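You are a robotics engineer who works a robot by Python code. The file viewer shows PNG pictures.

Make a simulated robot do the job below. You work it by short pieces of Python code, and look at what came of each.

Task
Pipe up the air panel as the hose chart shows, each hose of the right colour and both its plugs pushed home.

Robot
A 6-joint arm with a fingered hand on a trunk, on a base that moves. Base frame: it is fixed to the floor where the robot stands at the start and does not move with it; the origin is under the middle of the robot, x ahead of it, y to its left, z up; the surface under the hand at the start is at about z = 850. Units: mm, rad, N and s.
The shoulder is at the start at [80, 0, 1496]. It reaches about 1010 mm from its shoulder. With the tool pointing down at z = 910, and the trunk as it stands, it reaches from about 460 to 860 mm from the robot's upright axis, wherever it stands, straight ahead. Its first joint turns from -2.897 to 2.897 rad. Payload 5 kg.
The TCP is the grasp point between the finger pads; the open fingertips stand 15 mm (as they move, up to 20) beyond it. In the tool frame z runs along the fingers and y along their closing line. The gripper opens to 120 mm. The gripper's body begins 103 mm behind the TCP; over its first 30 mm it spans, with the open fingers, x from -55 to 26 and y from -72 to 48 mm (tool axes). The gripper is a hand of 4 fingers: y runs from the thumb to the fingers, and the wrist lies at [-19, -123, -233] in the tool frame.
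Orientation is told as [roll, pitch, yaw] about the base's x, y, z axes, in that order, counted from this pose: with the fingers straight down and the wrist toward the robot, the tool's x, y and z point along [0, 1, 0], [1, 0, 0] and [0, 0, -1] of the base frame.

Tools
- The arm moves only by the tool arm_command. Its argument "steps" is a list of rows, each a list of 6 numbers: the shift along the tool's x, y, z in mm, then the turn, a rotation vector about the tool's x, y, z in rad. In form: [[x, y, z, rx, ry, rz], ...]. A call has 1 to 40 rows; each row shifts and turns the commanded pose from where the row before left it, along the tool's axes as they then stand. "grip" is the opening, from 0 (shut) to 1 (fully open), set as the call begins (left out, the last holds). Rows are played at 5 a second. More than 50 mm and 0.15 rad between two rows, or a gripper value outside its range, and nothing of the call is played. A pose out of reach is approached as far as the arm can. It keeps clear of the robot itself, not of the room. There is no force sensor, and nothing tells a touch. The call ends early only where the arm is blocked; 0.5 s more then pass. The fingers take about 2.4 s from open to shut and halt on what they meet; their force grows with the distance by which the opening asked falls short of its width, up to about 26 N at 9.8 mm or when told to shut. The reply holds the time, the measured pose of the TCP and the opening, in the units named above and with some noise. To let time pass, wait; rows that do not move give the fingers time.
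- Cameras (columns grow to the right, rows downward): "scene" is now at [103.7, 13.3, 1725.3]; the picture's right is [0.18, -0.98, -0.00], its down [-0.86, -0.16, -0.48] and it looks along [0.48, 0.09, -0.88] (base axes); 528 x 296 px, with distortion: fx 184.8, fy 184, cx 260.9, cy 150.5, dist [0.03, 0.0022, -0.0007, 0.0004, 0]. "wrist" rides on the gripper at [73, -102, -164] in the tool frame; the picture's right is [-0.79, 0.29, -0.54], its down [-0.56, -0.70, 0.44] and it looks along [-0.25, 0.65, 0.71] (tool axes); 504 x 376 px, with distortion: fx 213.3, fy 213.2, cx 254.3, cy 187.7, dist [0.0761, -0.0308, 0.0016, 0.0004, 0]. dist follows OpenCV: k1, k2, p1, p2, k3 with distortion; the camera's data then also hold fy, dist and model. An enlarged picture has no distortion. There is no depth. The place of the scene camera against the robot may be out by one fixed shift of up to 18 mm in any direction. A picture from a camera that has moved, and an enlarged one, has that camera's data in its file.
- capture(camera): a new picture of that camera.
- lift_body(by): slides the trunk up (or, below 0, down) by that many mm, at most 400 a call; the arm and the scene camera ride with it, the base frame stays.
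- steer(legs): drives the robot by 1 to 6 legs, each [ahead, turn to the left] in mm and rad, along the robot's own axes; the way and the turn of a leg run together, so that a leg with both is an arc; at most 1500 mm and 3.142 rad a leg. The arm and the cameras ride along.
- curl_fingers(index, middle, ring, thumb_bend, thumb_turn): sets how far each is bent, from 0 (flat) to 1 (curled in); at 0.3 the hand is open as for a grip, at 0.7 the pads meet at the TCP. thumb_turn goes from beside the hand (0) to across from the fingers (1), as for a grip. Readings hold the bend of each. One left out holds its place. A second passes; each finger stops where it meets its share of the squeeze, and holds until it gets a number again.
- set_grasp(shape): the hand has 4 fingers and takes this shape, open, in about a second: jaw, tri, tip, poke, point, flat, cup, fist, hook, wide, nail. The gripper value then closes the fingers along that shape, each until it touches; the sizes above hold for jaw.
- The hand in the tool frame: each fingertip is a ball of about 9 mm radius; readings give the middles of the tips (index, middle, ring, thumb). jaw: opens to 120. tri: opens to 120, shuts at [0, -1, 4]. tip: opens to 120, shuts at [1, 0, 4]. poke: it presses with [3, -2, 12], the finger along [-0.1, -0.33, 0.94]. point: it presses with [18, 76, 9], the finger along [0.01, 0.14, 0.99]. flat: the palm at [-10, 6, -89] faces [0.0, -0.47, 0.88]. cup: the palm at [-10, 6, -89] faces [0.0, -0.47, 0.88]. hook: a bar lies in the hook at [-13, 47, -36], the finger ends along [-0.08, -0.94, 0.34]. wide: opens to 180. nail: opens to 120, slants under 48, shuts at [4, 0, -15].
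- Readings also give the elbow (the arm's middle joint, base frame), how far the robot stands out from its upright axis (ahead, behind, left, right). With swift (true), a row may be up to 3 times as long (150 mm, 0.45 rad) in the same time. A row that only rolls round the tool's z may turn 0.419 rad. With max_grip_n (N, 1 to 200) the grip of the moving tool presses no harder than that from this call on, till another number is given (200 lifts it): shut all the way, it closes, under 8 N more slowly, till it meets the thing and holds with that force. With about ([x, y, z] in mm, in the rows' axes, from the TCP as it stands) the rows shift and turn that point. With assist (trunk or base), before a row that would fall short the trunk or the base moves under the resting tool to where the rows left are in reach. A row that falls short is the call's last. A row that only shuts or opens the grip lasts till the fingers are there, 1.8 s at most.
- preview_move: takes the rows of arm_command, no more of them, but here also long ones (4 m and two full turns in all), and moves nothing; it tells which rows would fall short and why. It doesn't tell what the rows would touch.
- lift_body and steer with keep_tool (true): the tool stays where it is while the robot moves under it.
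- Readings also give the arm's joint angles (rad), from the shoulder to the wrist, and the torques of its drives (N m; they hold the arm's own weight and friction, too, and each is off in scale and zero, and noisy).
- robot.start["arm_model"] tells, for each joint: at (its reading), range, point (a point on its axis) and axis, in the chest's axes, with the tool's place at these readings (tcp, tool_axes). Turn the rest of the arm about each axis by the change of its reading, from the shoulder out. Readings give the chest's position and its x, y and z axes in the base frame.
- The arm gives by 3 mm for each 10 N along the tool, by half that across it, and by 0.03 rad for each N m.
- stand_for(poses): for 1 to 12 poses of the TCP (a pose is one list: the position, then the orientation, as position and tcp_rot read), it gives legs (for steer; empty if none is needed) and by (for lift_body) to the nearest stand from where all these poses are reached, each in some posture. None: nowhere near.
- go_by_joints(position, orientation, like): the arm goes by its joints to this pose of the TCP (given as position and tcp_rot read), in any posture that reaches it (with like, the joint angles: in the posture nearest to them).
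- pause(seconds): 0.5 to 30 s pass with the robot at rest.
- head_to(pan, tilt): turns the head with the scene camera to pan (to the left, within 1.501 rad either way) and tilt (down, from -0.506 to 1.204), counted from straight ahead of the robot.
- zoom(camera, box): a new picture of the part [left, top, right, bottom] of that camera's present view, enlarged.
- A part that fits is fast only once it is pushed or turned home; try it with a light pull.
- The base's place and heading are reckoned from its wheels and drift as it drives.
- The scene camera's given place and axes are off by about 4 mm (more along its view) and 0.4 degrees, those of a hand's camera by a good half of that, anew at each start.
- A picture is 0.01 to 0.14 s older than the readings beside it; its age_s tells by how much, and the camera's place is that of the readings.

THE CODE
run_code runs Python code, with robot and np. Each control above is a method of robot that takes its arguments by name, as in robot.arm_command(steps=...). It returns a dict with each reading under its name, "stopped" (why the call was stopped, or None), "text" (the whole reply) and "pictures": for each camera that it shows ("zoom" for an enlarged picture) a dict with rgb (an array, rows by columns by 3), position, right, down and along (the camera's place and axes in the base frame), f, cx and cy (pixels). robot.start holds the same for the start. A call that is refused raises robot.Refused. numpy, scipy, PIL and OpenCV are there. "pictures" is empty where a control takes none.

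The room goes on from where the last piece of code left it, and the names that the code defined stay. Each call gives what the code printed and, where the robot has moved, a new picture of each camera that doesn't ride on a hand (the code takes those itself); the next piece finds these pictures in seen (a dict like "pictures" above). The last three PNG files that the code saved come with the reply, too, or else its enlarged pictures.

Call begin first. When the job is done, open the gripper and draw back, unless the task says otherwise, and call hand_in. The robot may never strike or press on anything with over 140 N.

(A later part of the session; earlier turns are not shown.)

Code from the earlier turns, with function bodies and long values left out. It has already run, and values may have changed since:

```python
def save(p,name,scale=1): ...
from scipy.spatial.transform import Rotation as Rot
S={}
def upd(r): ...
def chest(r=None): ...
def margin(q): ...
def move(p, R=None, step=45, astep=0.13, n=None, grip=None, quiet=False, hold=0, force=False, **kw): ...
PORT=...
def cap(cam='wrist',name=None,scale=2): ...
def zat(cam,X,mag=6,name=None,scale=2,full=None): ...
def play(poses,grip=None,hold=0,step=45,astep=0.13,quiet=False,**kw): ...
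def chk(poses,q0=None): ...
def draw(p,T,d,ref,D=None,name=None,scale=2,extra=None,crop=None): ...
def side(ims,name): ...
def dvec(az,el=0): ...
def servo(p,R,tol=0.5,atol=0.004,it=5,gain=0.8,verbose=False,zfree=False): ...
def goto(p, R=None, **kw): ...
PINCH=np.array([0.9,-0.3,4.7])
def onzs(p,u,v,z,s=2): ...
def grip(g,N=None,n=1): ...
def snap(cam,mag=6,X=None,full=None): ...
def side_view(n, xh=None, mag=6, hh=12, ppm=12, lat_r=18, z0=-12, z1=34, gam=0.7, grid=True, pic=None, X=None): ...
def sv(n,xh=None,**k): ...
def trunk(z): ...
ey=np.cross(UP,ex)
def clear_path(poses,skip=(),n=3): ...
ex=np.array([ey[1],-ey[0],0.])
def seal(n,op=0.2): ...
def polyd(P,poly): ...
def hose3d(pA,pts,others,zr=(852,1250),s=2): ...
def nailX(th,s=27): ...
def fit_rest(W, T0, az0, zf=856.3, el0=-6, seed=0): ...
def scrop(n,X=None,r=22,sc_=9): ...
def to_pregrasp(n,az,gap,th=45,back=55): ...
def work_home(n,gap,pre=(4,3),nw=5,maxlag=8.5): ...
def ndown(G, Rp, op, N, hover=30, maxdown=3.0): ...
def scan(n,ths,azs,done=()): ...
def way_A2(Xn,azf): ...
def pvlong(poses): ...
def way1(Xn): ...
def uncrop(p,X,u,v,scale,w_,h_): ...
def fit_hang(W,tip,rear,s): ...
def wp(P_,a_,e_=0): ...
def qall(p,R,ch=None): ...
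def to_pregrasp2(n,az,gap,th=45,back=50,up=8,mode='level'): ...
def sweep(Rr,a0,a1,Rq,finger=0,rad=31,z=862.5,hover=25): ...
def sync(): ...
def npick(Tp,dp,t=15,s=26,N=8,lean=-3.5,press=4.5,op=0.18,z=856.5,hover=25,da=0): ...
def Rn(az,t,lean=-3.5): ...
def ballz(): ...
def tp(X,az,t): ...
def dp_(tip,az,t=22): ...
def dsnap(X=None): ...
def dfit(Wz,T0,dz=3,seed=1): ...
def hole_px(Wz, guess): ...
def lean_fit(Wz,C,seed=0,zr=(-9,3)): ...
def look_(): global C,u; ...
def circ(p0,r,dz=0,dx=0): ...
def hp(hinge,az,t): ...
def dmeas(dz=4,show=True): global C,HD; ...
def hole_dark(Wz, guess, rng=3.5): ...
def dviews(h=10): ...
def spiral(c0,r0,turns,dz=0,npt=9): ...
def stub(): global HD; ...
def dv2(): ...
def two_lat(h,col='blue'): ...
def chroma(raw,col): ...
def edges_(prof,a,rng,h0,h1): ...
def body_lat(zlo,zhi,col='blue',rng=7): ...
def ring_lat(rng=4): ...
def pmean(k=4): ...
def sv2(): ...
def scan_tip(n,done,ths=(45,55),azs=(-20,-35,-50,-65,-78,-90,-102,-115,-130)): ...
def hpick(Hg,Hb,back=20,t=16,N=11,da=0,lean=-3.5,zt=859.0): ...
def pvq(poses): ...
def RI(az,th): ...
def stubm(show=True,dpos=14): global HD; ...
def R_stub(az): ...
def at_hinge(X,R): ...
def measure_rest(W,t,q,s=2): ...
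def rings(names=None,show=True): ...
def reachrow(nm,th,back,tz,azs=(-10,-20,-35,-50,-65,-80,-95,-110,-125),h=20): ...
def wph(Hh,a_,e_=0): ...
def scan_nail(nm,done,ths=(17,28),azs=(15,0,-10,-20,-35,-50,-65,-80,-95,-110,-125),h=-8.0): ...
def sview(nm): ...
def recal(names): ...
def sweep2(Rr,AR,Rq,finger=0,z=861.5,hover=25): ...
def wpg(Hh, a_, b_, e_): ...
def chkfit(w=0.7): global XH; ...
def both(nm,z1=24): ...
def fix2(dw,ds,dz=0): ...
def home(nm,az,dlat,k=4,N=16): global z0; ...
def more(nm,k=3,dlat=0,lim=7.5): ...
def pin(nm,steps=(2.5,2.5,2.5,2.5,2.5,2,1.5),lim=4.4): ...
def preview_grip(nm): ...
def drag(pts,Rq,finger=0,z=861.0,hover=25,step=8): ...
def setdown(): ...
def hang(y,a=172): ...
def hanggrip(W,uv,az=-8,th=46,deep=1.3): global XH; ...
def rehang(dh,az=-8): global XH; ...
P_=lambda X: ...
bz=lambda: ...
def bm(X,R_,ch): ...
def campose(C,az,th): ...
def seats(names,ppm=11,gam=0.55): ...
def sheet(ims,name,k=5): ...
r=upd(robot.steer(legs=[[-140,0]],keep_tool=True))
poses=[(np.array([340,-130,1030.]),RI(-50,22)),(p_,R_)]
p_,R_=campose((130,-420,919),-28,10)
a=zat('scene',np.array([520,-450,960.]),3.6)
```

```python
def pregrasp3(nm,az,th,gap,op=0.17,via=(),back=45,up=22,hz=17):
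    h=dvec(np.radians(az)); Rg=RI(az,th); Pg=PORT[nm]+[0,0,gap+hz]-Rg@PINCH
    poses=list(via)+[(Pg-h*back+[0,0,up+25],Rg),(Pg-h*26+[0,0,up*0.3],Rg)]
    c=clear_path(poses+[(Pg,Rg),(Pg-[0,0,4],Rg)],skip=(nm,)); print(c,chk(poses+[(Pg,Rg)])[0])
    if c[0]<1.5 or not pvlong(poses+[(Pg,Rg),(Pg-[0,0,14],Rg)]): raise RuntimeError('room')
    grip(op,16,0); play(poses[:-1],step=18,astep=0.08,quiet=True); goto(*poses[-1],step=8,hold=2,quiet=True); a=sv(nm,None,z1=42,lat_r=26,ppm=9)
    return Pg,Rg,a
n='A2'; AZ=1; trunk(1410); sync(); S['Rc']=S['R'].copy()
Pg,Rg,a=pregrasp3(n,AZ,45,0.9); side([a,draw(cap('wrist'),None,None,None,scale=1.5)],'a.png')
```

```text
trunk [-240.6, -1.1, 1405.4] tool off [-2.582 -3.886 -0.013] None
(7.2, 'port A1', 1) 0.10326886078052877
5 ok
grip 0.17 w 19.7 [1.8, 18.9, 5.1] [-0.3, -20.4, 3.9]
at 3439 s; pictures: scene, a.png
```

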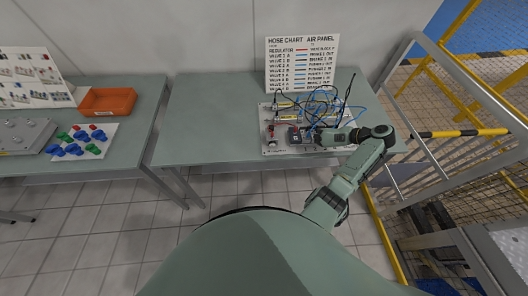

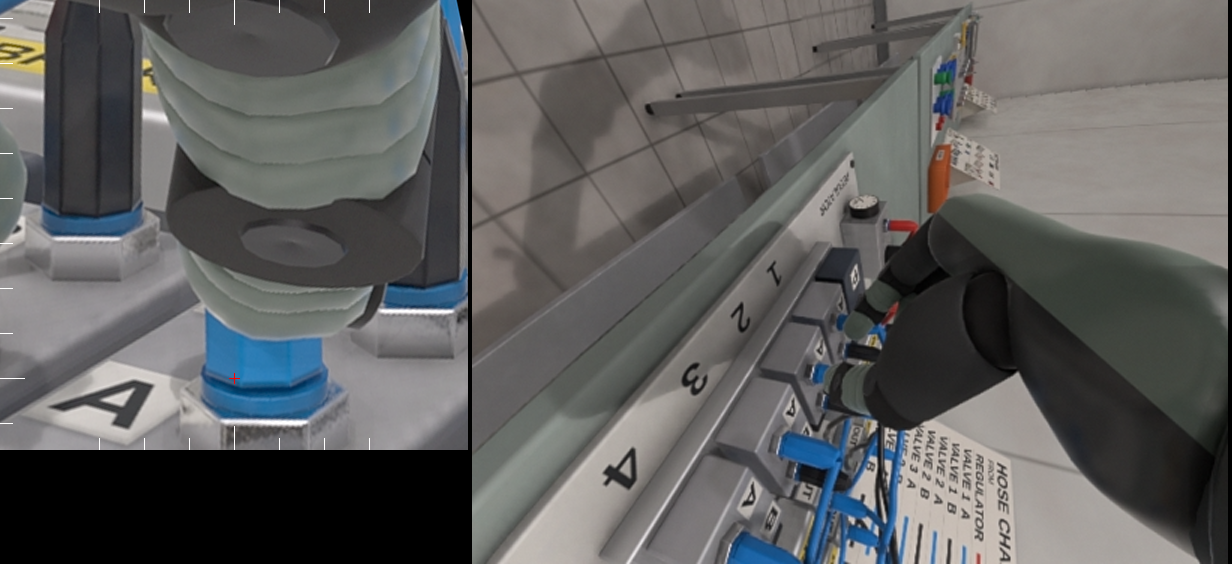

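```python
for k in PORT: PORT[k]=PORT[k]+[1.8,-1.9,0]
Pg=PORT[n]+[0,0,17.9]-Rg@PINCH
goto(Pg-dvec(np.radians(AZ))*13+[0,0,2],Rg,step=5,hold=1,quiet=True); goto(Pg,Rg,step=4,hold=1,quiet=True); servo(Pg,Rg,tol=1.2,atol=.03,it=2)
side([sv(n,None,z1=42,lat_r=26,ppm=9),draw(snap('wrist',2.5,PORT[n]+[0,10,20]),None,None,None,scale=1.3)],'a.png'); print(pmean(3)+S['R']@PINCH-PORT[n])
```

```text
servo left [-0.979  1.681 -0.853] [ 0.003 -0.003  0.002] its 1
[ 1.228 -1.567 18.475]
at 3444 s; pictures: scene, a.png
```

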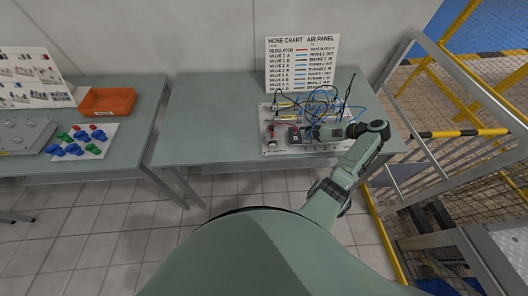

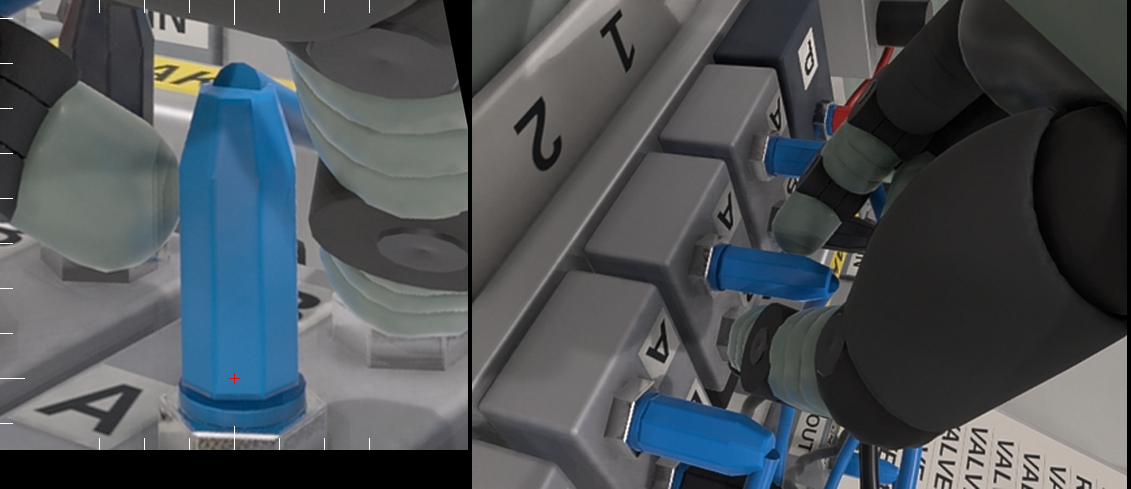

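```python
move(S['pc']+[-1.2,0.4,0],quiet=True); home(n,AZ,0,k=3)
```

```text
grip 0 w 9.5 [3.2, 12.7, 4.7] [0.9, -13.9, 3.0]
spacing 26.8
p [ 393.4 -357.2  936.1] lag [1.227 2.918 1.295] [3.2, 12.7, 4.7] [-0.5, -12.5, 2.5] tq 21.99 7.35 
p [ 393.7 -357.9  935.3] lag [1.527 2.218 3.495] [3.2, 12.7, 4.7] [-0.5, -12.5, 2.5] tq 20.31 5.61 
p [ 393.  -357.6  935.7] lag [1.96  1.88  5.395] [3.2, 12.7, 4.7] [-0.1, -14.2, 2.9] tq 18.51 5.35 
p [ 393.2 -357.8  936. ] lag [2.16  1.68  7.195] [2.3, 13.1, 4.3] [-0.1, -14.2, 2.9] tq 18.04 4.75 
p [ 393.5 -357.9  935.5] lag [2.46  1.58  8.195] [2.3, 13.1, 4.3] [1.2, -13.2, 3.2] tq 16.41 3.66 
travel 2.5 26.345967433366344
at 3456 s; pictures: scene, a.png
```

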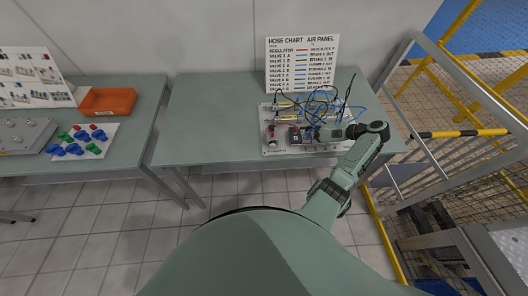

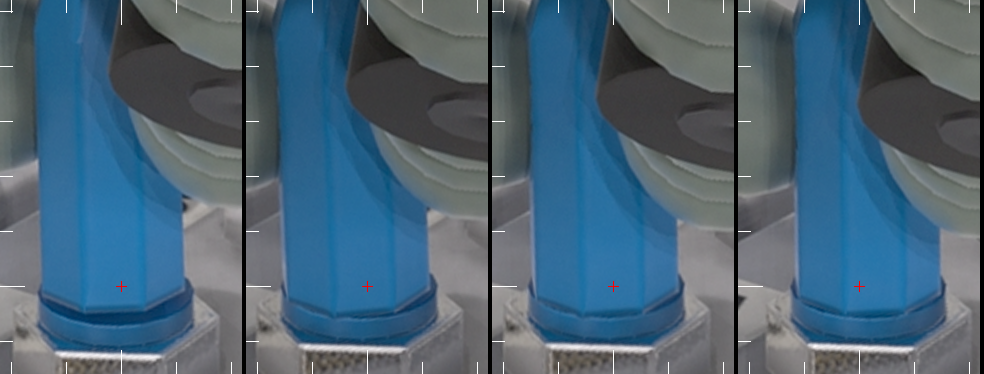

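```python
move(S['pc']+[1.2,1.0,0],quiet=True); ims=seal(n,op=0.17); side(ims,'a.png')
```

```text
p [ 393.9 -357.4  936.5] lag [ 1.66  1.08 -1.1 ] [2.3, 12.3, 4.8] [1.8, -14.2, 2.8] tq 25.45 8.64 
p [ 394.7 -357.   936.4] lag [ 2.46  1.48 -3.7 ] [2.3, 12.3, 4.8] [2.6, -13.8, 2.8] tq 28.73 10.54 
p [ 393.1 -356.   937.1] lag [ 0.86  2.48 -1.5 ] [2.3, 12.3, 4.8] [2.1, -13.8, 3.0] tq 27.81 10.37 
p [ 392.4 -356.3  936.2] lag [0.16 2.18 4.6 ] [2.3, 12.3, 4.8] [1.0, -14.1, 3.1] tq 21.42 7.33 
p [ 392.1 -356.1  936.6] lag [-0.14  2.38  0.9 ] [2.3, 12.3, 4.8] [1.0, -14.1, 3.1] tq 23.68 7.37 
grip 0.17 w 21.0 [0.5, 19.3, 4.8] [-0.1, -19.3, 2.1]
at 3463 s; pictures: scene, a.png
```

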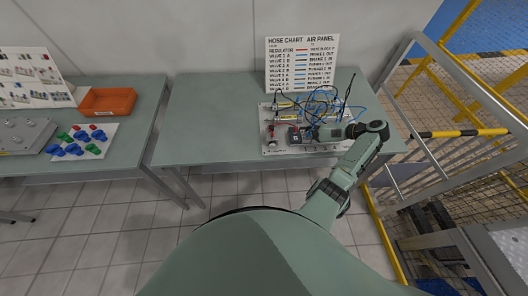

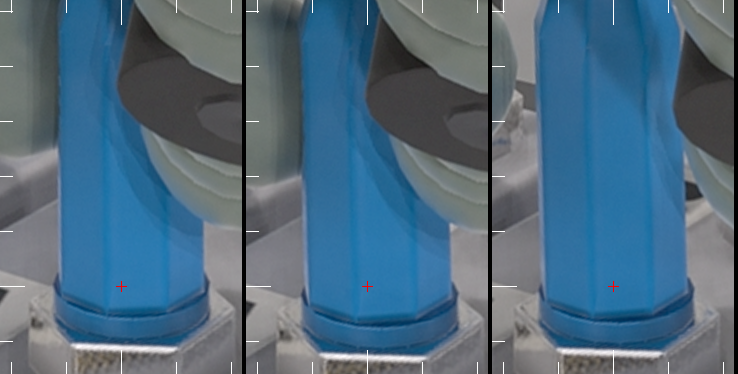

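```python
z=S['Rc'][:,2]; h=dvec(np.radians(AZ)); move(S['pc']-h*14+[0,0,4],step=5,quiet=True); move(S['pc']-z*30,step=10,quiet=True); move(S['pc']-z*20+[0,0,80],step=20,quiet=True)
poses=[(np.array([380,-150,1120.]),RI(-30,50))]; assert pvlong(poses); play(poses,step=30,quiet=True)
print({k:v for k,v in S['r'].items() if 'head' in k or 'base' in k})
c0=cap('scene'); print(c0['along'],c0['position'])
for q in [(372,185),(400,250),(422,294),(345,197),(395,232),(415,205)]: print(q,onzs(c0,*q,0,1).round(0))
print('table corner',onzs(c0,407,152,850,1).round(0))
r=upd(robot.head_to(pan=-1.0,tilt=1.15)); c1=cap('scene'); save(c1,'a.png',2); save(c0,'b.png',2)
```

```text
2 ok
{'robot x, y, heading': [-240.2, -2.0, 0.018], 'head pan, tilt': [-0.148, 1.0]}
[ 0.539 -0.07  -0.839] [-129.029   -5.162 1649.262]
(372, 185) [  418. -1130.     0.]
(400, 250) [ -116. -1096.     0.]
(422, 294) [ -379. -1096.     0.]
(345, 197) [ 336. -838.    0.]
(395, 232) [    9. -1127.     0.]
(415, 205) [  198. -1412.     0.]
table corner [ 285. -801.  850.]
at 3471 s; pictures: scene, a.png, b.png
```

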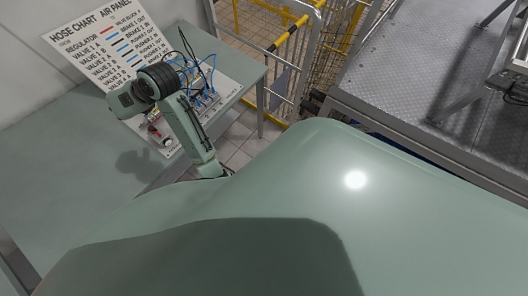

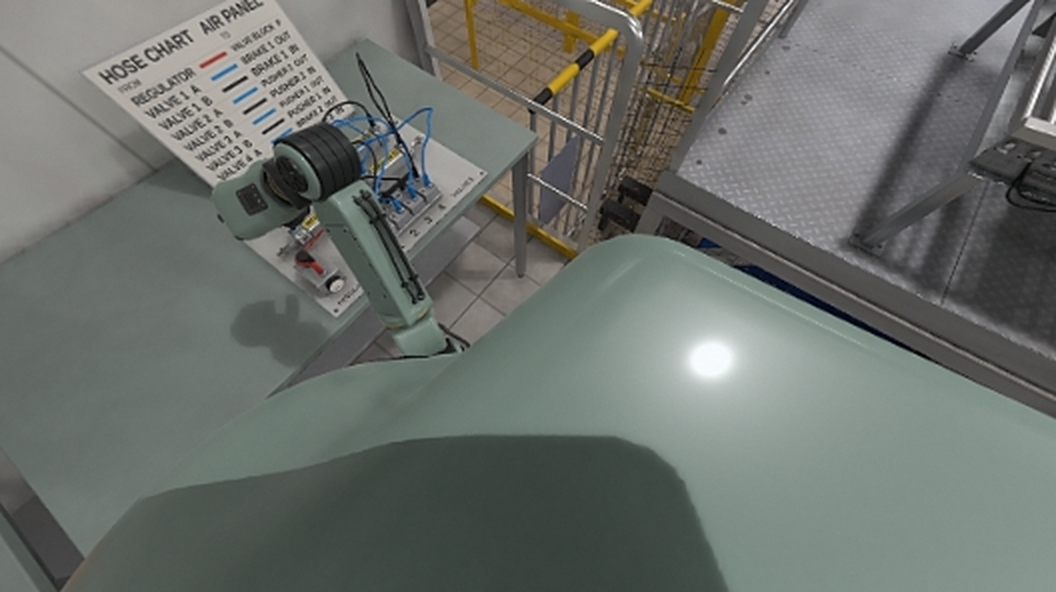

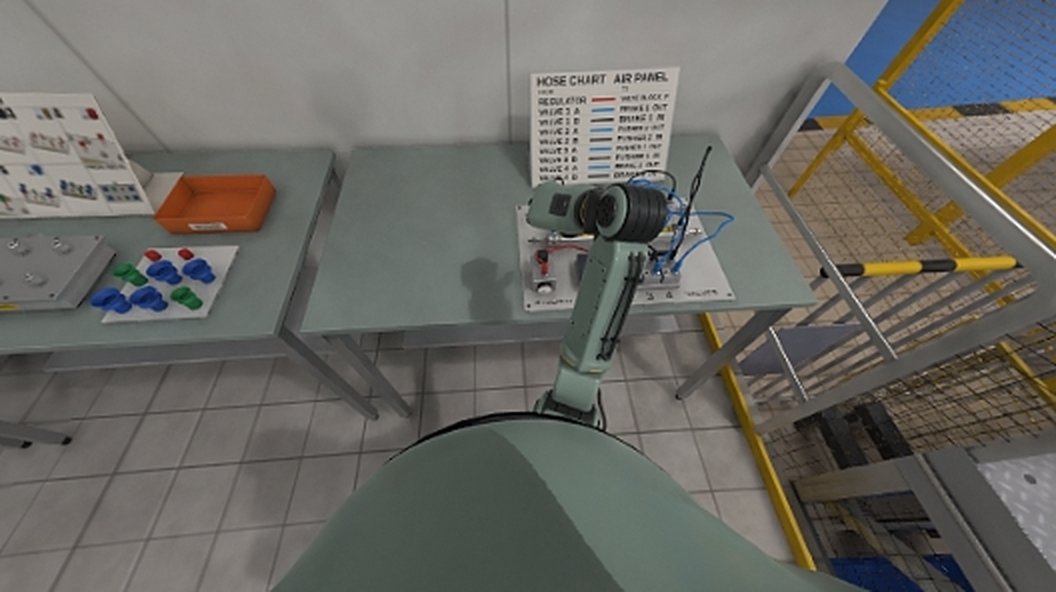

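```python
upd(robot.head_to(pan=-0.148,tilt=1.0))
poses=[(np.array([290,-300,1150.]),RI(-25,60))]; print(chk(poses)[0]); assert pvlong(poses); play(poses,step=30,quiet=True)
r=upd(robot.steer(legs=[[0,-1.35]],keep_tool=True)); print(r['stopped'],r['robot x, y, heading'],r['stands out'],S['p'],r['joint angles'])
c1=cap('scene'); save(c1,'a.png',2)
```

```text
-0.12042011315320522
2 would fall short: row 2 (row 2: joint 5 at its end (1 is at the shoulder); short by 67.0 mm and 0.087 rad; the last pose is in reach with the trunk moved by 100.0 mm; with assist the robot looks for a place from which the rows are in reach)
fingertips at the last pose, as now bent (base frame): [[30
Traceback (most recent call last):
  File "code649", line 2, in <module>
    poses=[(np.array([290,-300,1150.]),RI(-25,60))]; print(chk(poses)[0]); assert pvlong(poses); play(poses,step=30,quiet=True)
                                                                                  ~~~~~~^^^^^^^
AssertionError
at 3472 s; pictures: scene
```

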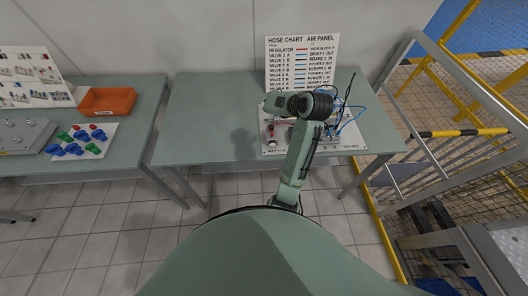

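```python
def chb(x,y,hd,z): return (np.array([x,y,z],float),Rot.from_rotvec([0,0,hd]).as_matrix())
print(chest()[1].round(2))
for P_,R_ in ((np.array([330,-290,1130.]),RI(-25,40)),(np.array([340,-280,1110.]),RI(-10,40)),(np.array([350,-270,1120.]),RI(0,45))):
  for z_ in (1480,1550):
    print(P_,z_,[(lambda q:'%.2f(%.2f)'%(margin(q[0]),q[0][0]) if q else '--')(qall(P_,R_,chb(x,y,hd,z_))) for x,y,hd in ((-240,0,0),(-240,0,-0.7),(-240,0,-1.33),(-195,-190,-1.33),(-150,-380,-1.33),(-150,-380,-0.7),(-150,-380,0))])
for x,y in ((-200,-380),(-150,-380),(-80,-380),(-40,-380)):
  for z_ in (1300,1380,1450):
    f=lambda R_,nm:(lambda q:'%.2f'%margin(q[0]) if q else '--')(qall(PORT[nm]+[0,0,18]-R_@PINCH,R_,chb(x,y,0,z_)))
    print(x,y,z_,'B4',f(RI(20,52),'B4'),'p2in',[f(Rn(a_,40,0),'p2in') for a_ in (90,100,115)],[f(RI(a_,50),'p2in') for a_ in (30,45,60)])
```

```text
[[ 1.   -0.02  0.  ]
 [ 0.02  1.   -0.  ]
 [-0.    0.    1.  ]]
[ 330. -290. 1130.] 1480 ['0.34(0.86)', '0.39(0.04)', '0.47(-0.70)', '0.21(-1.12)', '0.15(-1.78)', '0.03(-1.13)', '-0.05(-0.24)']
[ 330. -290. 1130.] 1550 ['0.46(0.86)', '0.52(0.04)', '0.60(-0.70)', '0.34(-1.12)', '0.28(-1.78)', '0.17(-1.13)', '0.10(-0.24)']
[ 340. -280. 1110.] 1480 ['0.22(0.87)', '0.28(0.07)', '0.35(-0.67)', '0.34(-1.02)', '0.21(-1.62)', '0.10(-0.94)', '0.04(-0.03)']
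[ 340. -280. 1110.] 1550 ['0.31(0.87)', '0.38(0.07)', '0.46(-0.67)', '0.47(-1.02)', '0.35(-1.62)', '0.24(-0.94)', '0.19(-0.03)']
[ 350. -270. 1120.] 1480 ['0.06(0.83)', '0.11(0.04)', '0.19(-0.69)', '0.29(-1.01)', '0.27(-1.52)', '0.15(-0.83)', '0.10(0.05)']
[ 350. -270. 1120.] 1550 ['0.15(0.83)', '0.21(0.04)', '0.29(-0.69)', '0.43(-1.01)', '0.39(-1.52)', '0.28(-0.83)', '0.23(0.05)']
-200 -380 1300 B4 -0.04 p2in ['0.29', '--', '--'] ['--', '--', '--']
-200 -380 1380 B4 0.06 p2in ['--', '--', '--'] ['--', '--', '--']
-200 -380 1450 B4 0.17 p2in ['--', '--', '--'] ['--', '--', '--']
-150 -380 1300 B4 -0.11 p2in ['0.60', '0.49', '--'] ['--', '--', '--']
-150 -380 1380 B4 -0.00 p2in ['0.60', '--', '--'] ['--', '--', '--']
-150 -380 1450 B4 0.10 p2in ['--', '--', '--'] ['--', '--', '--']
-80 -380 1300 B4 -0.19 p2in ['0.44', '0.37', '0.32'] ['0.02', '-0.02', '--']
-80 -380 1380 B4 -0.10 p2in ['0.58', '0.51', '--'] ['0.15', '--', '--']
-80 -380 1450 B4 0.01 p2in ['0.71', '0.46', '--'] ['--', '--', '--']
-40 -380 1300 B4 -0.24 p2in ['0.37', '0.29', '0.20'] ['-0.07', '-0.17', '-0.15']
-40 -380 1380 B4 -0.15 p2in ['0.50', '0.42', '0.35'] ['0.05', '-0.01', '--']
-40 -380 1450 B4 -0.04 p2in ['0.63', '0.56', '--'] ['0.19', '--', '--']
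at 3472 s; pictures: none, as the robot has not moved
```

```python
for x,y in ((-140,0),(-100,0),(-60,0),(-30,0),(-150,-380),(-150,-300),(-100,-300)):
  print(x,y,[(z_,(lambda q:'%.2f e%.2f'%(margin(q[0]),q[0][3]) if q else '--')(qall(PORT['B4']+[0,0,18]-RI(20,52)@PINCH,RI(20,52),chb(x,y,0,z_)))) for z_ in (1300,1380,1450,1550)])
for x,y in ((-100,-300),(-60,-300),(-100,-340)):
    f=lambda R_,nm,z_:(lambda q:'%.2f e%.2f'%(margin(q[0]),q[0][3]) if q else '--')(qall(PORT[nm]+[0,0,18]-R_@PINCH,R_,chb(x,y,0,z_)))
    print(x,y,[[f(Rn(a_,40,0),'p2in',z_) for a_ in (95,105)] for z_ in (1280,1350)])
```

```text
-140 0 [(1300, '--'), (1380, '--'), (1450, '--'), (1550, '--')]
-100 0 [(1300, '-0.14 e0.56'), (1380, '--'), (1450, '--'), (1550, '--')]
-60 0 [(1300, '-0.26 e0.78'), (1380, '-0.07 e0.49'), (1450, '--'), (1550, '--')]
-30 0 [(1300, '-0.32 e0.89'), (1380, '-0.16 e0.67'), (1450, '--'), (1550, '--')]
-150 -380 [(1300, '-0.11 e1.87'), (1380, '-0.00 e1.75'), (1450, '0.10 e1.61'), (1550, '0.28 e1.33')]
-150 -300 [(1300, '-0.17 e1.71'), (1380, '-0.07 e1.59'), (1450, '0.03 e1.44'), (1550, '0.22 e1.14')]
-100 -300 [(1300, '-0.24 e1.85'), (1380, '-0.15 e1.73'), (1450, '-0.04 e1.59'), (1550, '0.14 e1.31')]
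-100 -300 [['0.44 e0.78', '--'], ['0.49 e0.52', '--']]
-60 -300 [['0.34 e1.02', '0.30 e0.74'], ['0.46 e0.85', '0.42 e0.45']]
-100 -340 [['0.42 e0.96', '0.39 e0.65'], ['0.54 e0.79', '--']]
at 3472 s; pictures: none, as the robot has not moved
```

```python
trunk(1550); sync(); S['Rc']=S['R'].copy()
poses=[(np.array([340,-280,1115.]),RI(-12,40))]; print(chk(poses)[0]); assert pvlong(poses); play(poses,step=30,quiet=True)
r=upd(robot.steer(legs=[[0,-1.345]],keep_tool=True)); print(r['stopped'],r['robot x, y, heading'],r['stands out'],S['p'],r['joint angles'])
c1=cap('scene'); save(c1,'a.png',2)
```

```text
trunk [-241.1, -0.9, 1551.9] tool off [3.1 2.9 0.2] None
0.33244268484331374
2 ok
None [-240.8, -2.3, -1.339] [511.0, 296.0, 521.0, 338.0] [ 335.6 -285.7 1116.8] [-0.672, 0.272, 0.0, 1.742, 0.935, -1.529, -2.121]
at 3489 s; pictures: scene, a.png
```

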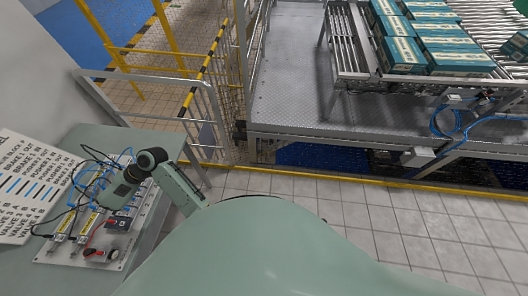

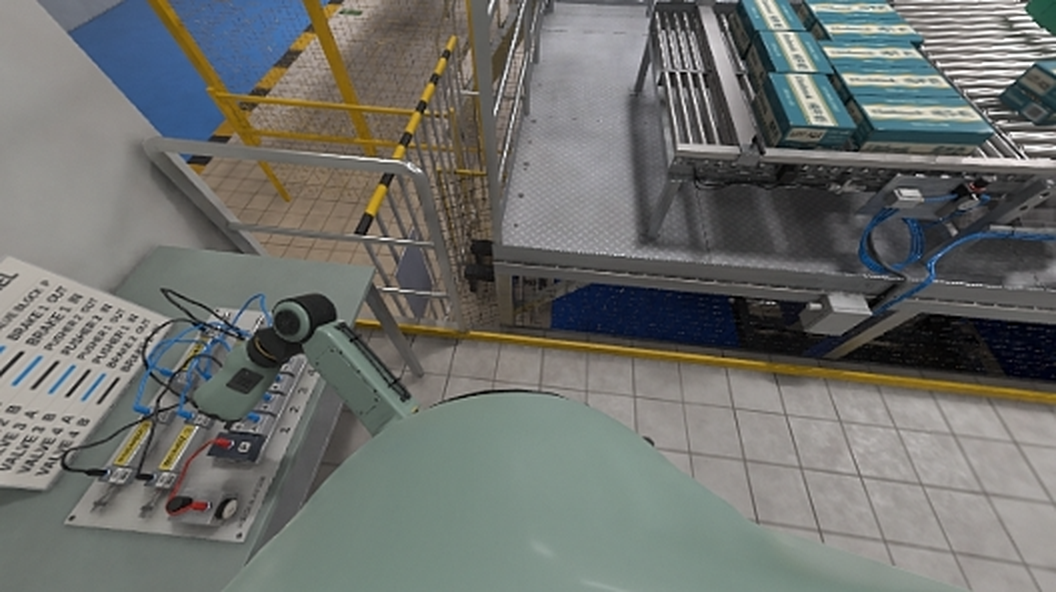

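```python
r=upd(robot.steer(legs=[[390,0]],keep_tool=True)); print(r['stopped'],r['robot x, y, heading'],r['stands out'],S['p'],r['joint angles'])
if r['robot x, y, heading'][1]<-340 and not r['stopped']:
    r=upd(robot.steer(legs=[[0,-r['robot x, y, heading'][2]]],keep_tool=True)); print(r['stopped'],r['robot x, y, heading'],r['stands out'],S['p'],r['joint angles'])
sync(); S['Rc']=S['R'].copy()
```

```text
None [-143.0, -390.4, -1.315] [296.0, 296.0, 522.0, 338.0] [ 345.  -283.1 1116.2] [-1.646, -0.141, 0.0, 2.241, 0.237, -1.098, -1.346]
None [-139.5, -393.2, -0.544] [388.0, 296.0, 385.0, 338.0] [ 343.7 -287.2 1116.4] [-0.791, -0.288, 0.0, 2.367, 0.316, -1.098, -1.429]
at 3504 s; pictures: scene
```

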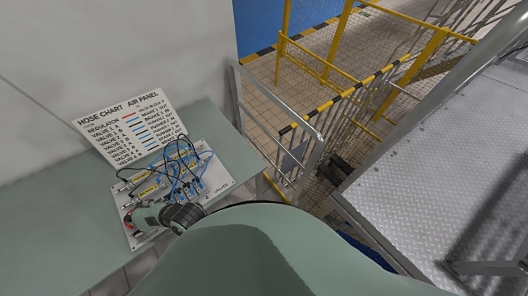

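```python
print(r['text'][:400])
r=upd(robot.steer(legs=[[0,0.544]])); print(r['stopped'],r['robot x, y, heading'],r['stands out'],S['p']); sync(); S['Rc']=S['R'].copy()
upd(robot.head_to(pan=0.0,tilt=1.0))
c=cap('scene'); a=zat('scene',np.array([520,-400,920.]),3.2); side([draw(a,None,None,None,scale=2,extra=[PORT[k] for k in PORT])],'a.png')
```

```text
time: 3504.4
position: [343.7, -287.2, 1116.4]
tcp_rot: [-0.871, 0.005, 1.373]
gripper_width: 21.0
shape: tip
bend: [0.62, 0.93, 0.95, 0.63, 1.0]
fingertips: [[0.5, 19.3, 4.8], [-12.2, -5.5, -56.4], [-32.9, -7.9, -65.0], [-0.1, -19.3, 2.1]]
joint angles: [-0.791, -0.288, 0.0, 2.367, 0.316, -1.098, -1.429]
joint torques: [0.36, 4.22, -0.31, 10.31, 0.53, 1.64, 0.03]
elbow: [-149.0, -453.0, 1150.0]
t
None [-137.4, -387.5, -0.01] [388.0, 296.0, 385.0, 338.0] [ 225.   -55.3 1116.9]
at 3508 s; pictures: scene, a.png
```

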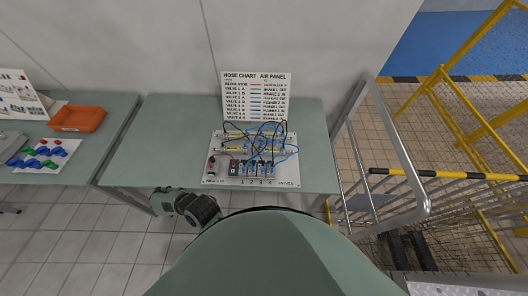

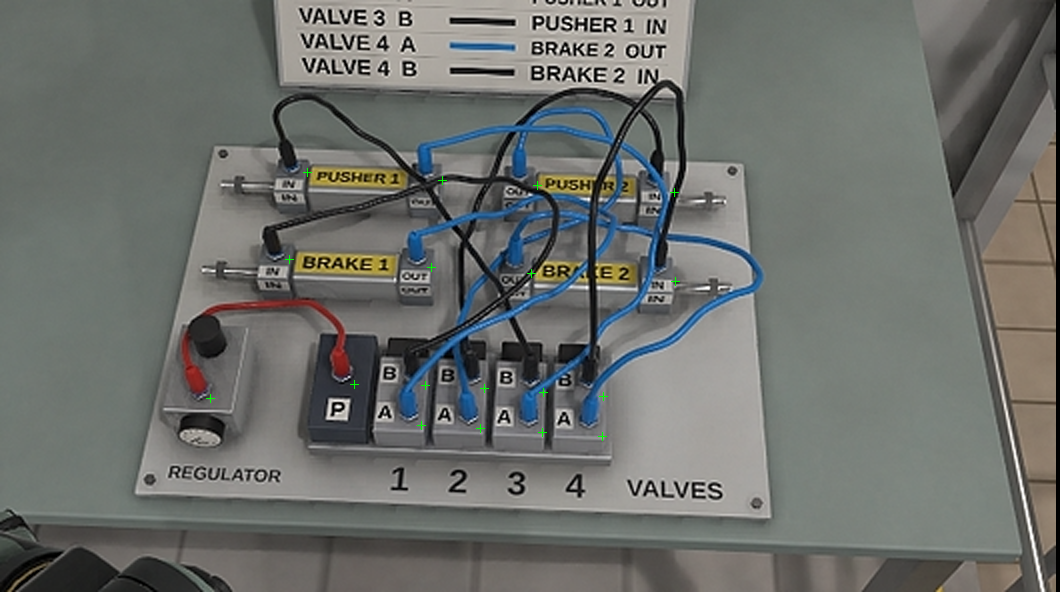

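```python
obs=dict(reg=(200,390),P=(343,374),A1=(408,415),A2=(469,418),A3=(529,420),A4=(589,422),b1in=(273,253),b1out=(415,260),b2out=(514,264),b2in=(660,267),p1in=(290,166),p1out=(425,172),p2out=(519,175))
def rigid(A,B):
    ca,cb=A.mean(0),B.mean(0); a_,b_=A-ca,B-cb; th=np.arctan2((a_[:,0]*b_[:,1]-a_[:,1]*b_[:,0]).sum(),(a_*b_).sum()); Q=np.array([[np.cos(th),-np.sin(th)],[np.sin(th),np.cos(th)]]); t=cb-Q@ca
    print('turn %.2f deg shift at centre'%np.degrees(th),cb-ca,'res',np.round(B-(A@Q.T+t),1).tolist()); return Q,t
A_=np.array([PORT[k][:2] for k in obs]); B_=np.array([onzs(a,*obs[k],PORT[k][2]-1,2)[:2] for k in obs]); Q,t=rigid(A_,B_)
PORT_old={k:v.copy() for k,v in PORT.items()}
for k in PORT: PORT[k]=np.r_[Q@PORT[k][:2]+t,PORT[k][2]]
full=cap('scene'); ims=[]
for nm in ('reg','A1','A4','B4','b2in','p2in','p2out','p1in'):
    Z=zat('scene',PORT[nm],6,full=full); ims.append(side_view(nm,None,z1=40,z0=-22,ppm=6,lat_r=16,pic=Z,gam=0.6))
side(ims,'a.png')
```

```text
turn 1.27 deg shift at centre [10.359 13.07 ] res [[1.8, -1.2], [1.3, -1.6], [-0.6, 0.3], [-1.1, -1.0], [-0.6, -0.1], [-0.2, -0.3], [0.4, 1.2], [-1.5, 1.1], [-1.8, 1.0], [0.8, -1.1], [1.4, 0.5], [-0.1, 0.5], [0.2, 0.7]]
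at 3508 s; pictures: a.png
```

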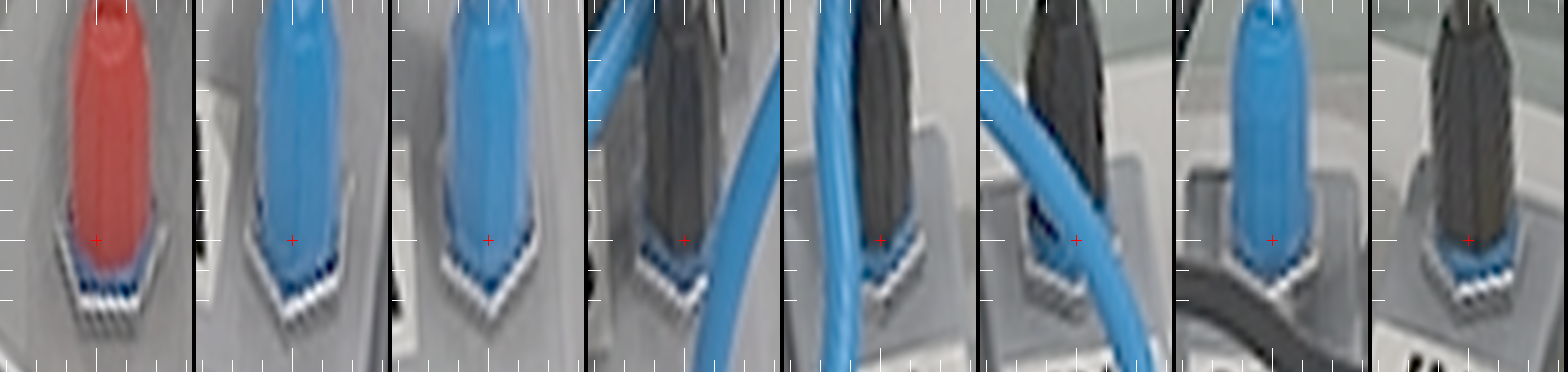

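```python
ex=np.r_[Q@ex[:2],0]; ey=np.r_[Q@ey[:2],0]
for k in PORT: PORT[k]=PORT[k]+[1.5,0,0]
n='B4'; scan_tip(n,[],ths=(48,55),azs=(35,30,26,22,18,14))
AZ=22; TH=52; Rg=RI(AZ,TH); Pg=PORT[n]+[0,0,18]-Rg@PINCH; zt=Rg[:,2]
poses=[(np.array([320,-200,1090.]),RI(10,45)),(np.array([320,-440,1060.]),RI(15,48)),(Pg-zt*105,Rg)]
print(clear_path(poses,skip=(n,)),chk(poses)[0],chk(poses+[(Pg,Rg)])[0],pvlong(poses+[(Pg,Rg),(Pg-[0,0,10],Rg)]))
```

```text
B4 [] 48 35:2 A4 | 30:4 A4 | 26:7 A4 | 22:8 A3 | 18:4 A3 | 14:1 A3
B4 [] 55 35:3 A4 | 30:6 A4 | 26:8 A4 | 22:7 A3 | 18:4 A3 | 14:2 A3
8 would fall short: row 1, 2, 3, 4, 5, 6, 7, 8 (row 1: the arm would meet the robot's body; short by 42.0 mm and 0.035 rad; another posture of the arm reaches the last pose; with assist the robot looks for a place from which the rows are in reach)
fingertips at the last pose, as now bent (base frame):
(64.0, 'port A4', 0) 0.03658815833992102 0.03658815833992102 False
at 3508 s; pictures: scene
```

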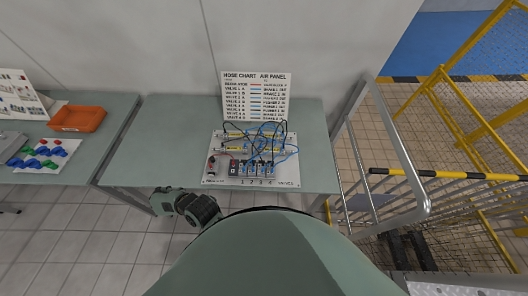

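```python
r=upd(robot.steer(legs=[[-110,0]],keep_tool=True)); print(r['stopped'],r['robot x, y, heading'],S['p']); sync(); S['Rc']=S['R'].copy()
AZ=24; Rg=RI(AZ,TH); Pg=PORT[n]+[0,0,18]-Rg@PINCH; zt=Rg[:,2]
poses=[(np.array([350,-150,1080.]),RI(15,45)),(np.array([350,-440,1050.]),RI(18,48)),(Pg-zt*105,Rg)]
print(clear_path(poses,skip=(n,)),chk(poses)[0],chk(poses+[(Pg,Rg)])[0],pvlong(poses+[(Pg,Rg),(Pg-[0,0,10],Rg)]))
```

```text
None [-247.5, -393.4, -0.008] [ 224.6  -54.6 1115.3]
8 ok
(64.2, 'port A4', 0) 0.1629028892765072 0.1629028892765072 True
at 3511 s; pictures: scene
```

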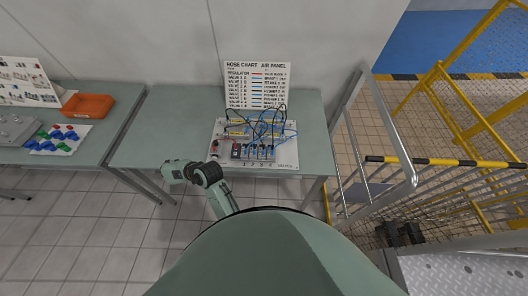

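```python
def portviews(names,name='a.png'):
    full=cap('scene'); ims=[]
    for nm in names:
        Z=zat('scene',PORT[nm],6,full=full); ims.append(side_view(nm,None,z1=40,z0=-22,ppm=6,lat_r=16,pic=Z,gam=0.6)); print(nm,S['sv']['lat'][:2].round(2),round(S['sv']['el']),end='; ')
    side(ims,name)
portviews(('reg','A1','A4','B4','b2in','p2in','p2out','p1in'))
play(poses,step=25,astep=0.08,hold=2)
side([sv(n,None,z1=45,lat_r=40,ppm=6),draw(cap('wrist'),None,None,None,scale=1.6)],'b.png'); print(S['sv']['lat'],S['sv']['el'])
```

```text
reg [ 0.42 -0.91] 55; A1 [ 0.15 -0.99] 58; A4 [-0.12 -0.99] 58; B4 [-0.11 -0.99] 57; b2in [-0.19 -0.98] 51; p2in [-0.17 -0.99] 48; p2out [-0.01 -1.  ] 48; p1in [ 0.25 -0.97] 47; at [ 376.9 -478.1 1020.5] err [-2.506 -1.208  1.183] [0.001 0.001 0.002] w 21.0 q [0.475, 0.421, 0.0, 1.319, 0.909, -1.847, -2.487]
[ 0.744 -0.668  0.   ] 36.97183752587731
at 3516 s; pictures: scene, a.png, b.png
```

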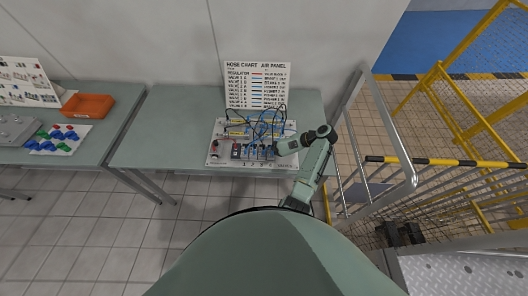

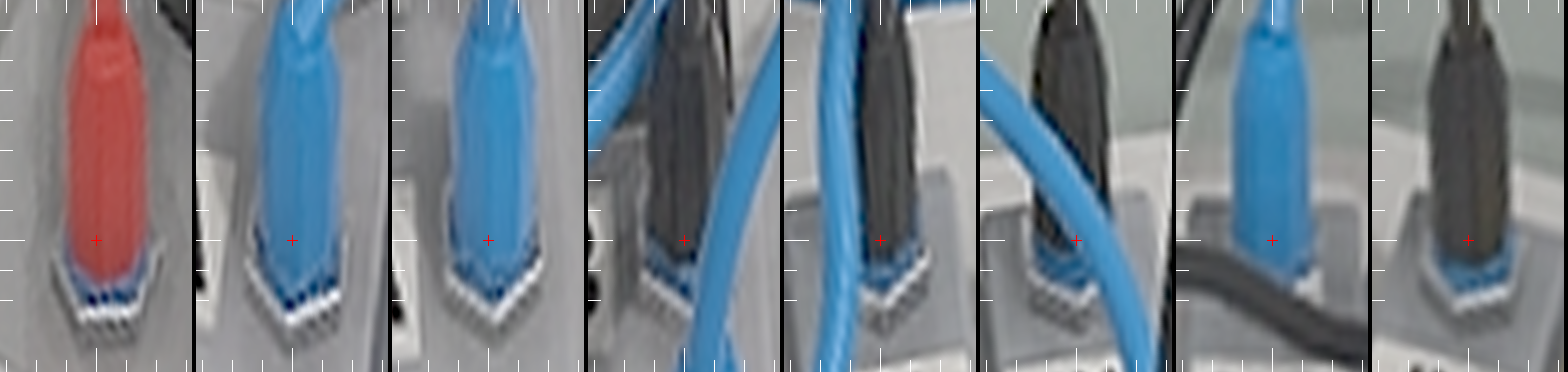

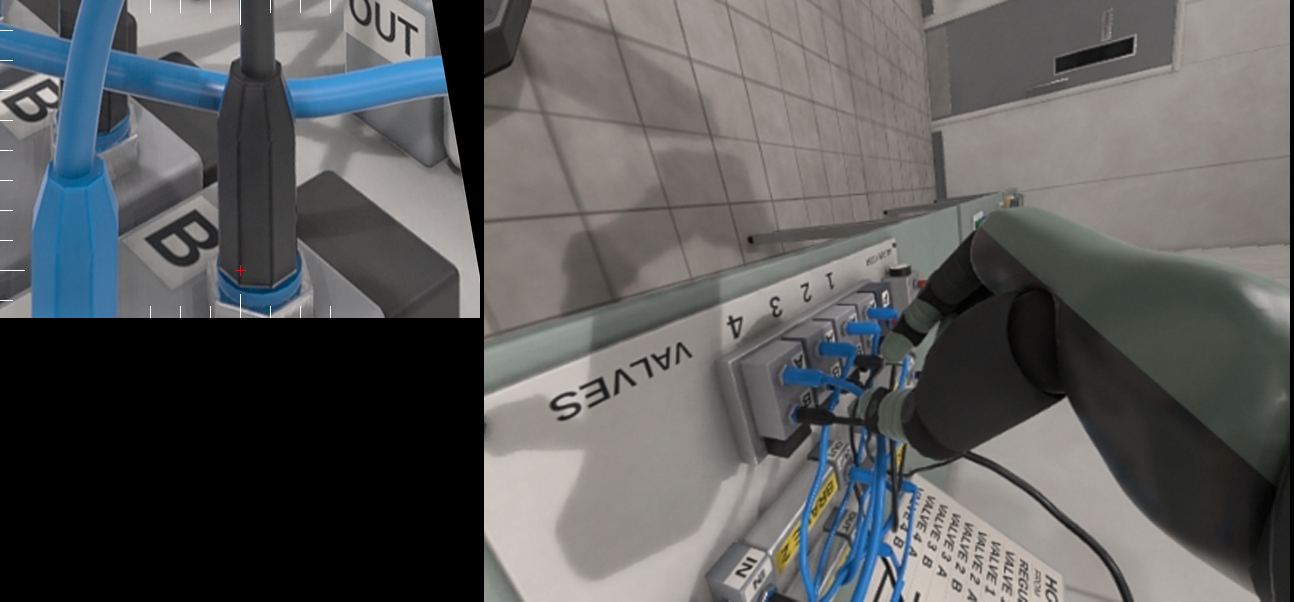

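```python
for k in PORT: PORT[k]=PORT[k]+[2.0,-1.2,0]
Pg=PORT[n]+[0.5,0,19.5]-Rg@PINCH; ims=[]; ims2=[]
for d in (80,60,42):
    goto(Pg-zt*d,Rg,step=6,hold=1,quiet=True); ims.append(draw(snap('wrist',2.6,PORT[n]+[-15,-5,45]),None,None,None,scale=1))
    ims2.append(draw(zat('scene',PORT[n]+[0,-30,40],6),None,None,None,scale=0.95))
side(ims,'a.png'); side(ims2,'b.png')
```

```text
at 3520 s; pictures: scene, a.png, b.png
```

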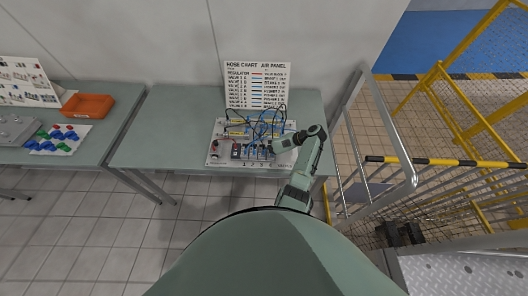

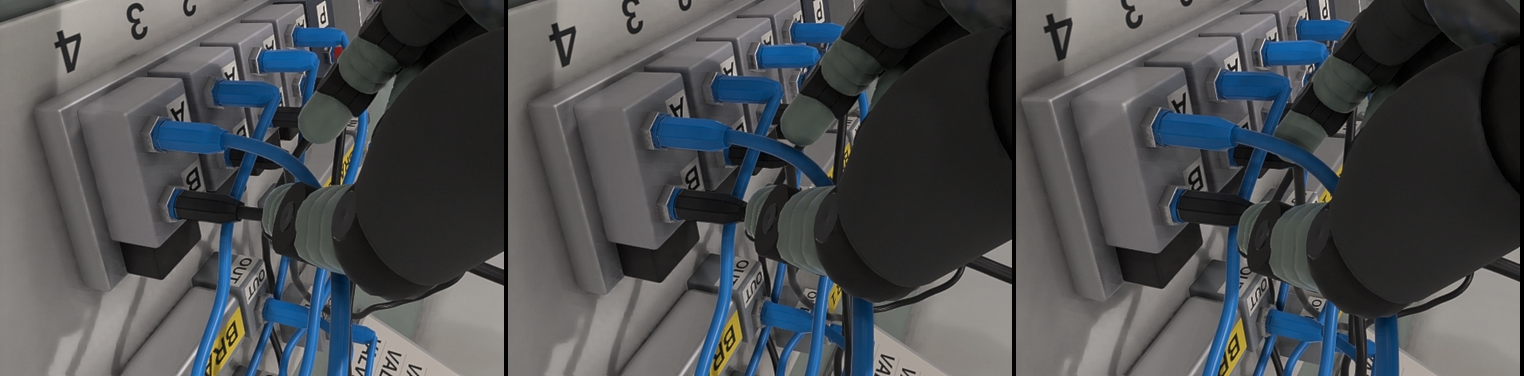

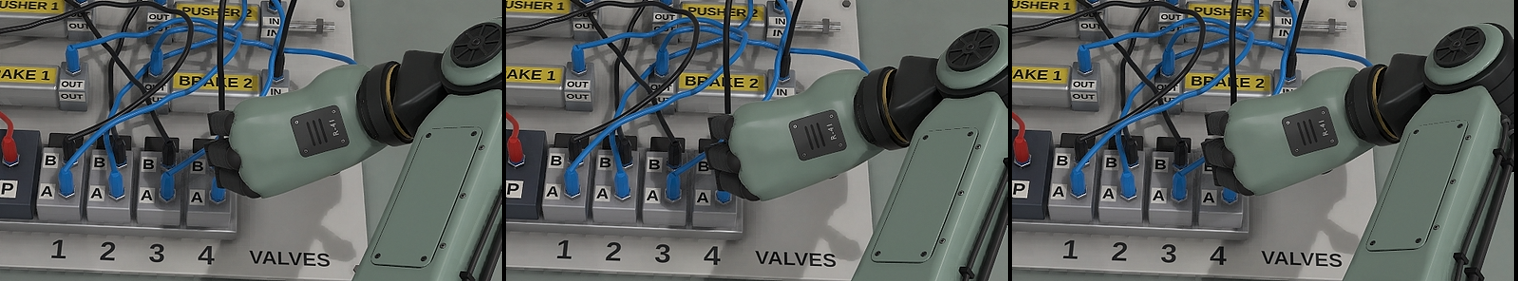

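```python
ims=[]
for d in (26,12,0):
    goto(Pg-zt*d,Rg,step=5,hold=1,quiet=True); ims.append(draw(snap('wrist',2.6,PORT[n]+[-15,-5,35]),None,None,None,scale=1)); print(S['p']-S['pc'],S['r']['fingertips'][0],S['r']['fingertips'][3])
side(ims,'a.png'); side([sv(n,None,z1=42,lat_r=26,ppm=9)],'b.png'); print(pmean(3)+S['R']@PINCH-PORT[n],S['sv']['lat'])
```

```text
[-1.164  0.372  1.871] [0.5, 19.3, 4.8] [-0.1, -19.3, 2.1]
[-0.376  0.075  3.139] [0.5, 19.3, 4.8] [-0.1, -19.3, 2.1]
[0.063 0.474 1.762] [1.3, 20.2, 5.1] [-0.1, -19.3, 2.1]
[ 0.874  0.569 17.892] [ 0.829 -0.559  0.   ]
at 3526 s; pictures: scene, a.png, b.png
```

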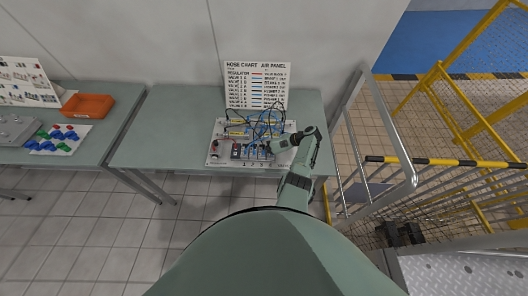

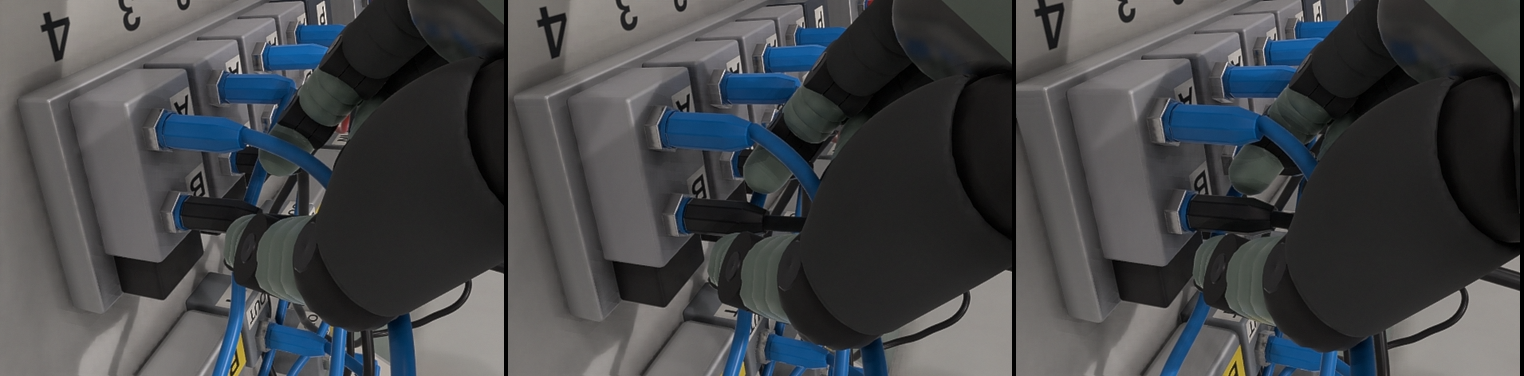

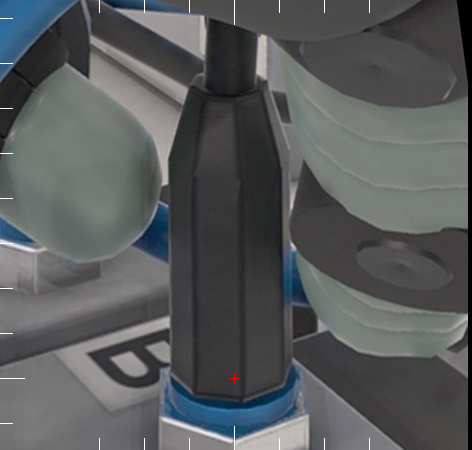

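```python
move(S['pc']-dvec(np.radians(AZ))*0.8,quiet=True); home(n,AZ,1.0,k=2)
```

```text
grip 0 w 6.1 [1.6, 12.8, 4.7] [-0.7, -14.2, 2.7]
spacing 27.2
p [ 441.4 -450.3  936.5] lag [-0.766  2.133  4.562] [1.6, 12.8, 4.7] [-0.7, -14.2, 2.7] tq 21.27 7.1 
p [ 441.8 -450.4  936. ] lag [-0.366  2.033  7.062] [1.6, 12.8, 4.7] [-0.7, -14.1, 3.0] tq 19.91 6.49 
p [ 440.5 -451.8  934.4] lag [-0.371  0.521  6.962] [1.6, 12.8, 4.7] [-0.5, -13.7, 2.5] tq 19.06 5.48 
p [ 440.1 -453.1  933.9] lag [-0.771 -0.779  7.962] [1.6, 12.8, 4.7] [-1.7, -13.2, 3.2] tq 18.89 5.52 
travel 2.4 26.25147614897113
at 3538 s; pictures: scene, a.png
```

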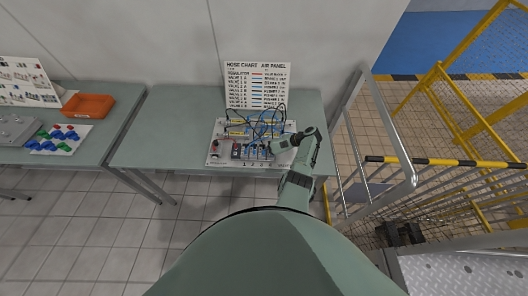

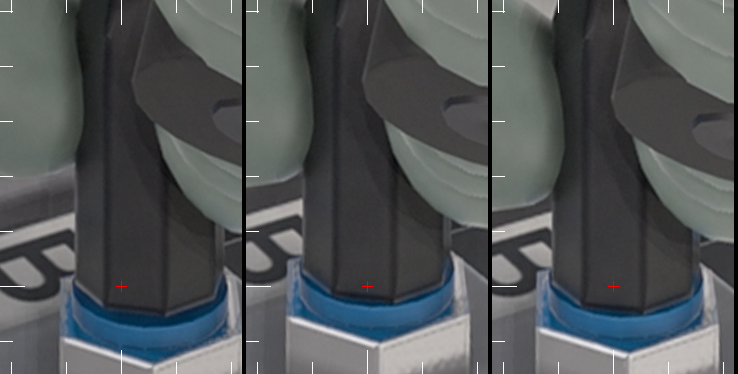

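```python
ims=seal(n,op=0.17)
for d in (14,28): move(S['pc']-zt*14,step=5,hold=1,quiet=True)
ims.append(sv(n,None,z1=26)); side(ims,'a.png'); ims=[]
for d in (25,25,30): move(S['pc']-zt*d,step=6,hold=1,quiet=True); ims.append(draw(snap('wrist',2.4,PORT[n]+[-15,-5,45]),None,None,None,scale=1))
side(ims,'b.png')
```

```text
p [ 439.8 -453.2  936. ] lag [-1.071 -0.879  0.1  ] [1.6, 12.8, 4.7] [-0.2, -13.7, 2.5] tq 27.43 10.26 
p [ 439.7 -453.   936.5] lag [-1.171 -0.679 -1.9  ] [1.6, 12.8, 4.7] [-0.5, -14.4, 2.4] tq 28.43 11.0 
p [ 439.6 -453.   936.3] lag [-1.271 -0.679 -0.6  ] [1.6, 12.8, 4.7] [-0.5, -14.4, 2.4] tq 27.5 10.55 
p [ 440.  -453.1  934.5] lag [-0.871 -0.779  4.6  ] [1.6, 12.8, 4.7] [-1.1, -13.1, 3.0] tq 20.66 6.06 
p [ 439.6 -451.6  936. ] lag [-1.271  0.721  2.   ] [1.6, 12.8, 4.7] [-1.0, -14.3, 2.4] tq 24.06 8.67 
grip 0.17 w 21.3 [1.3, 18.9, 5.1] [0.5, -21.0, 4.7]
at 3550 s; pictures: scene, a.png, b.png
```

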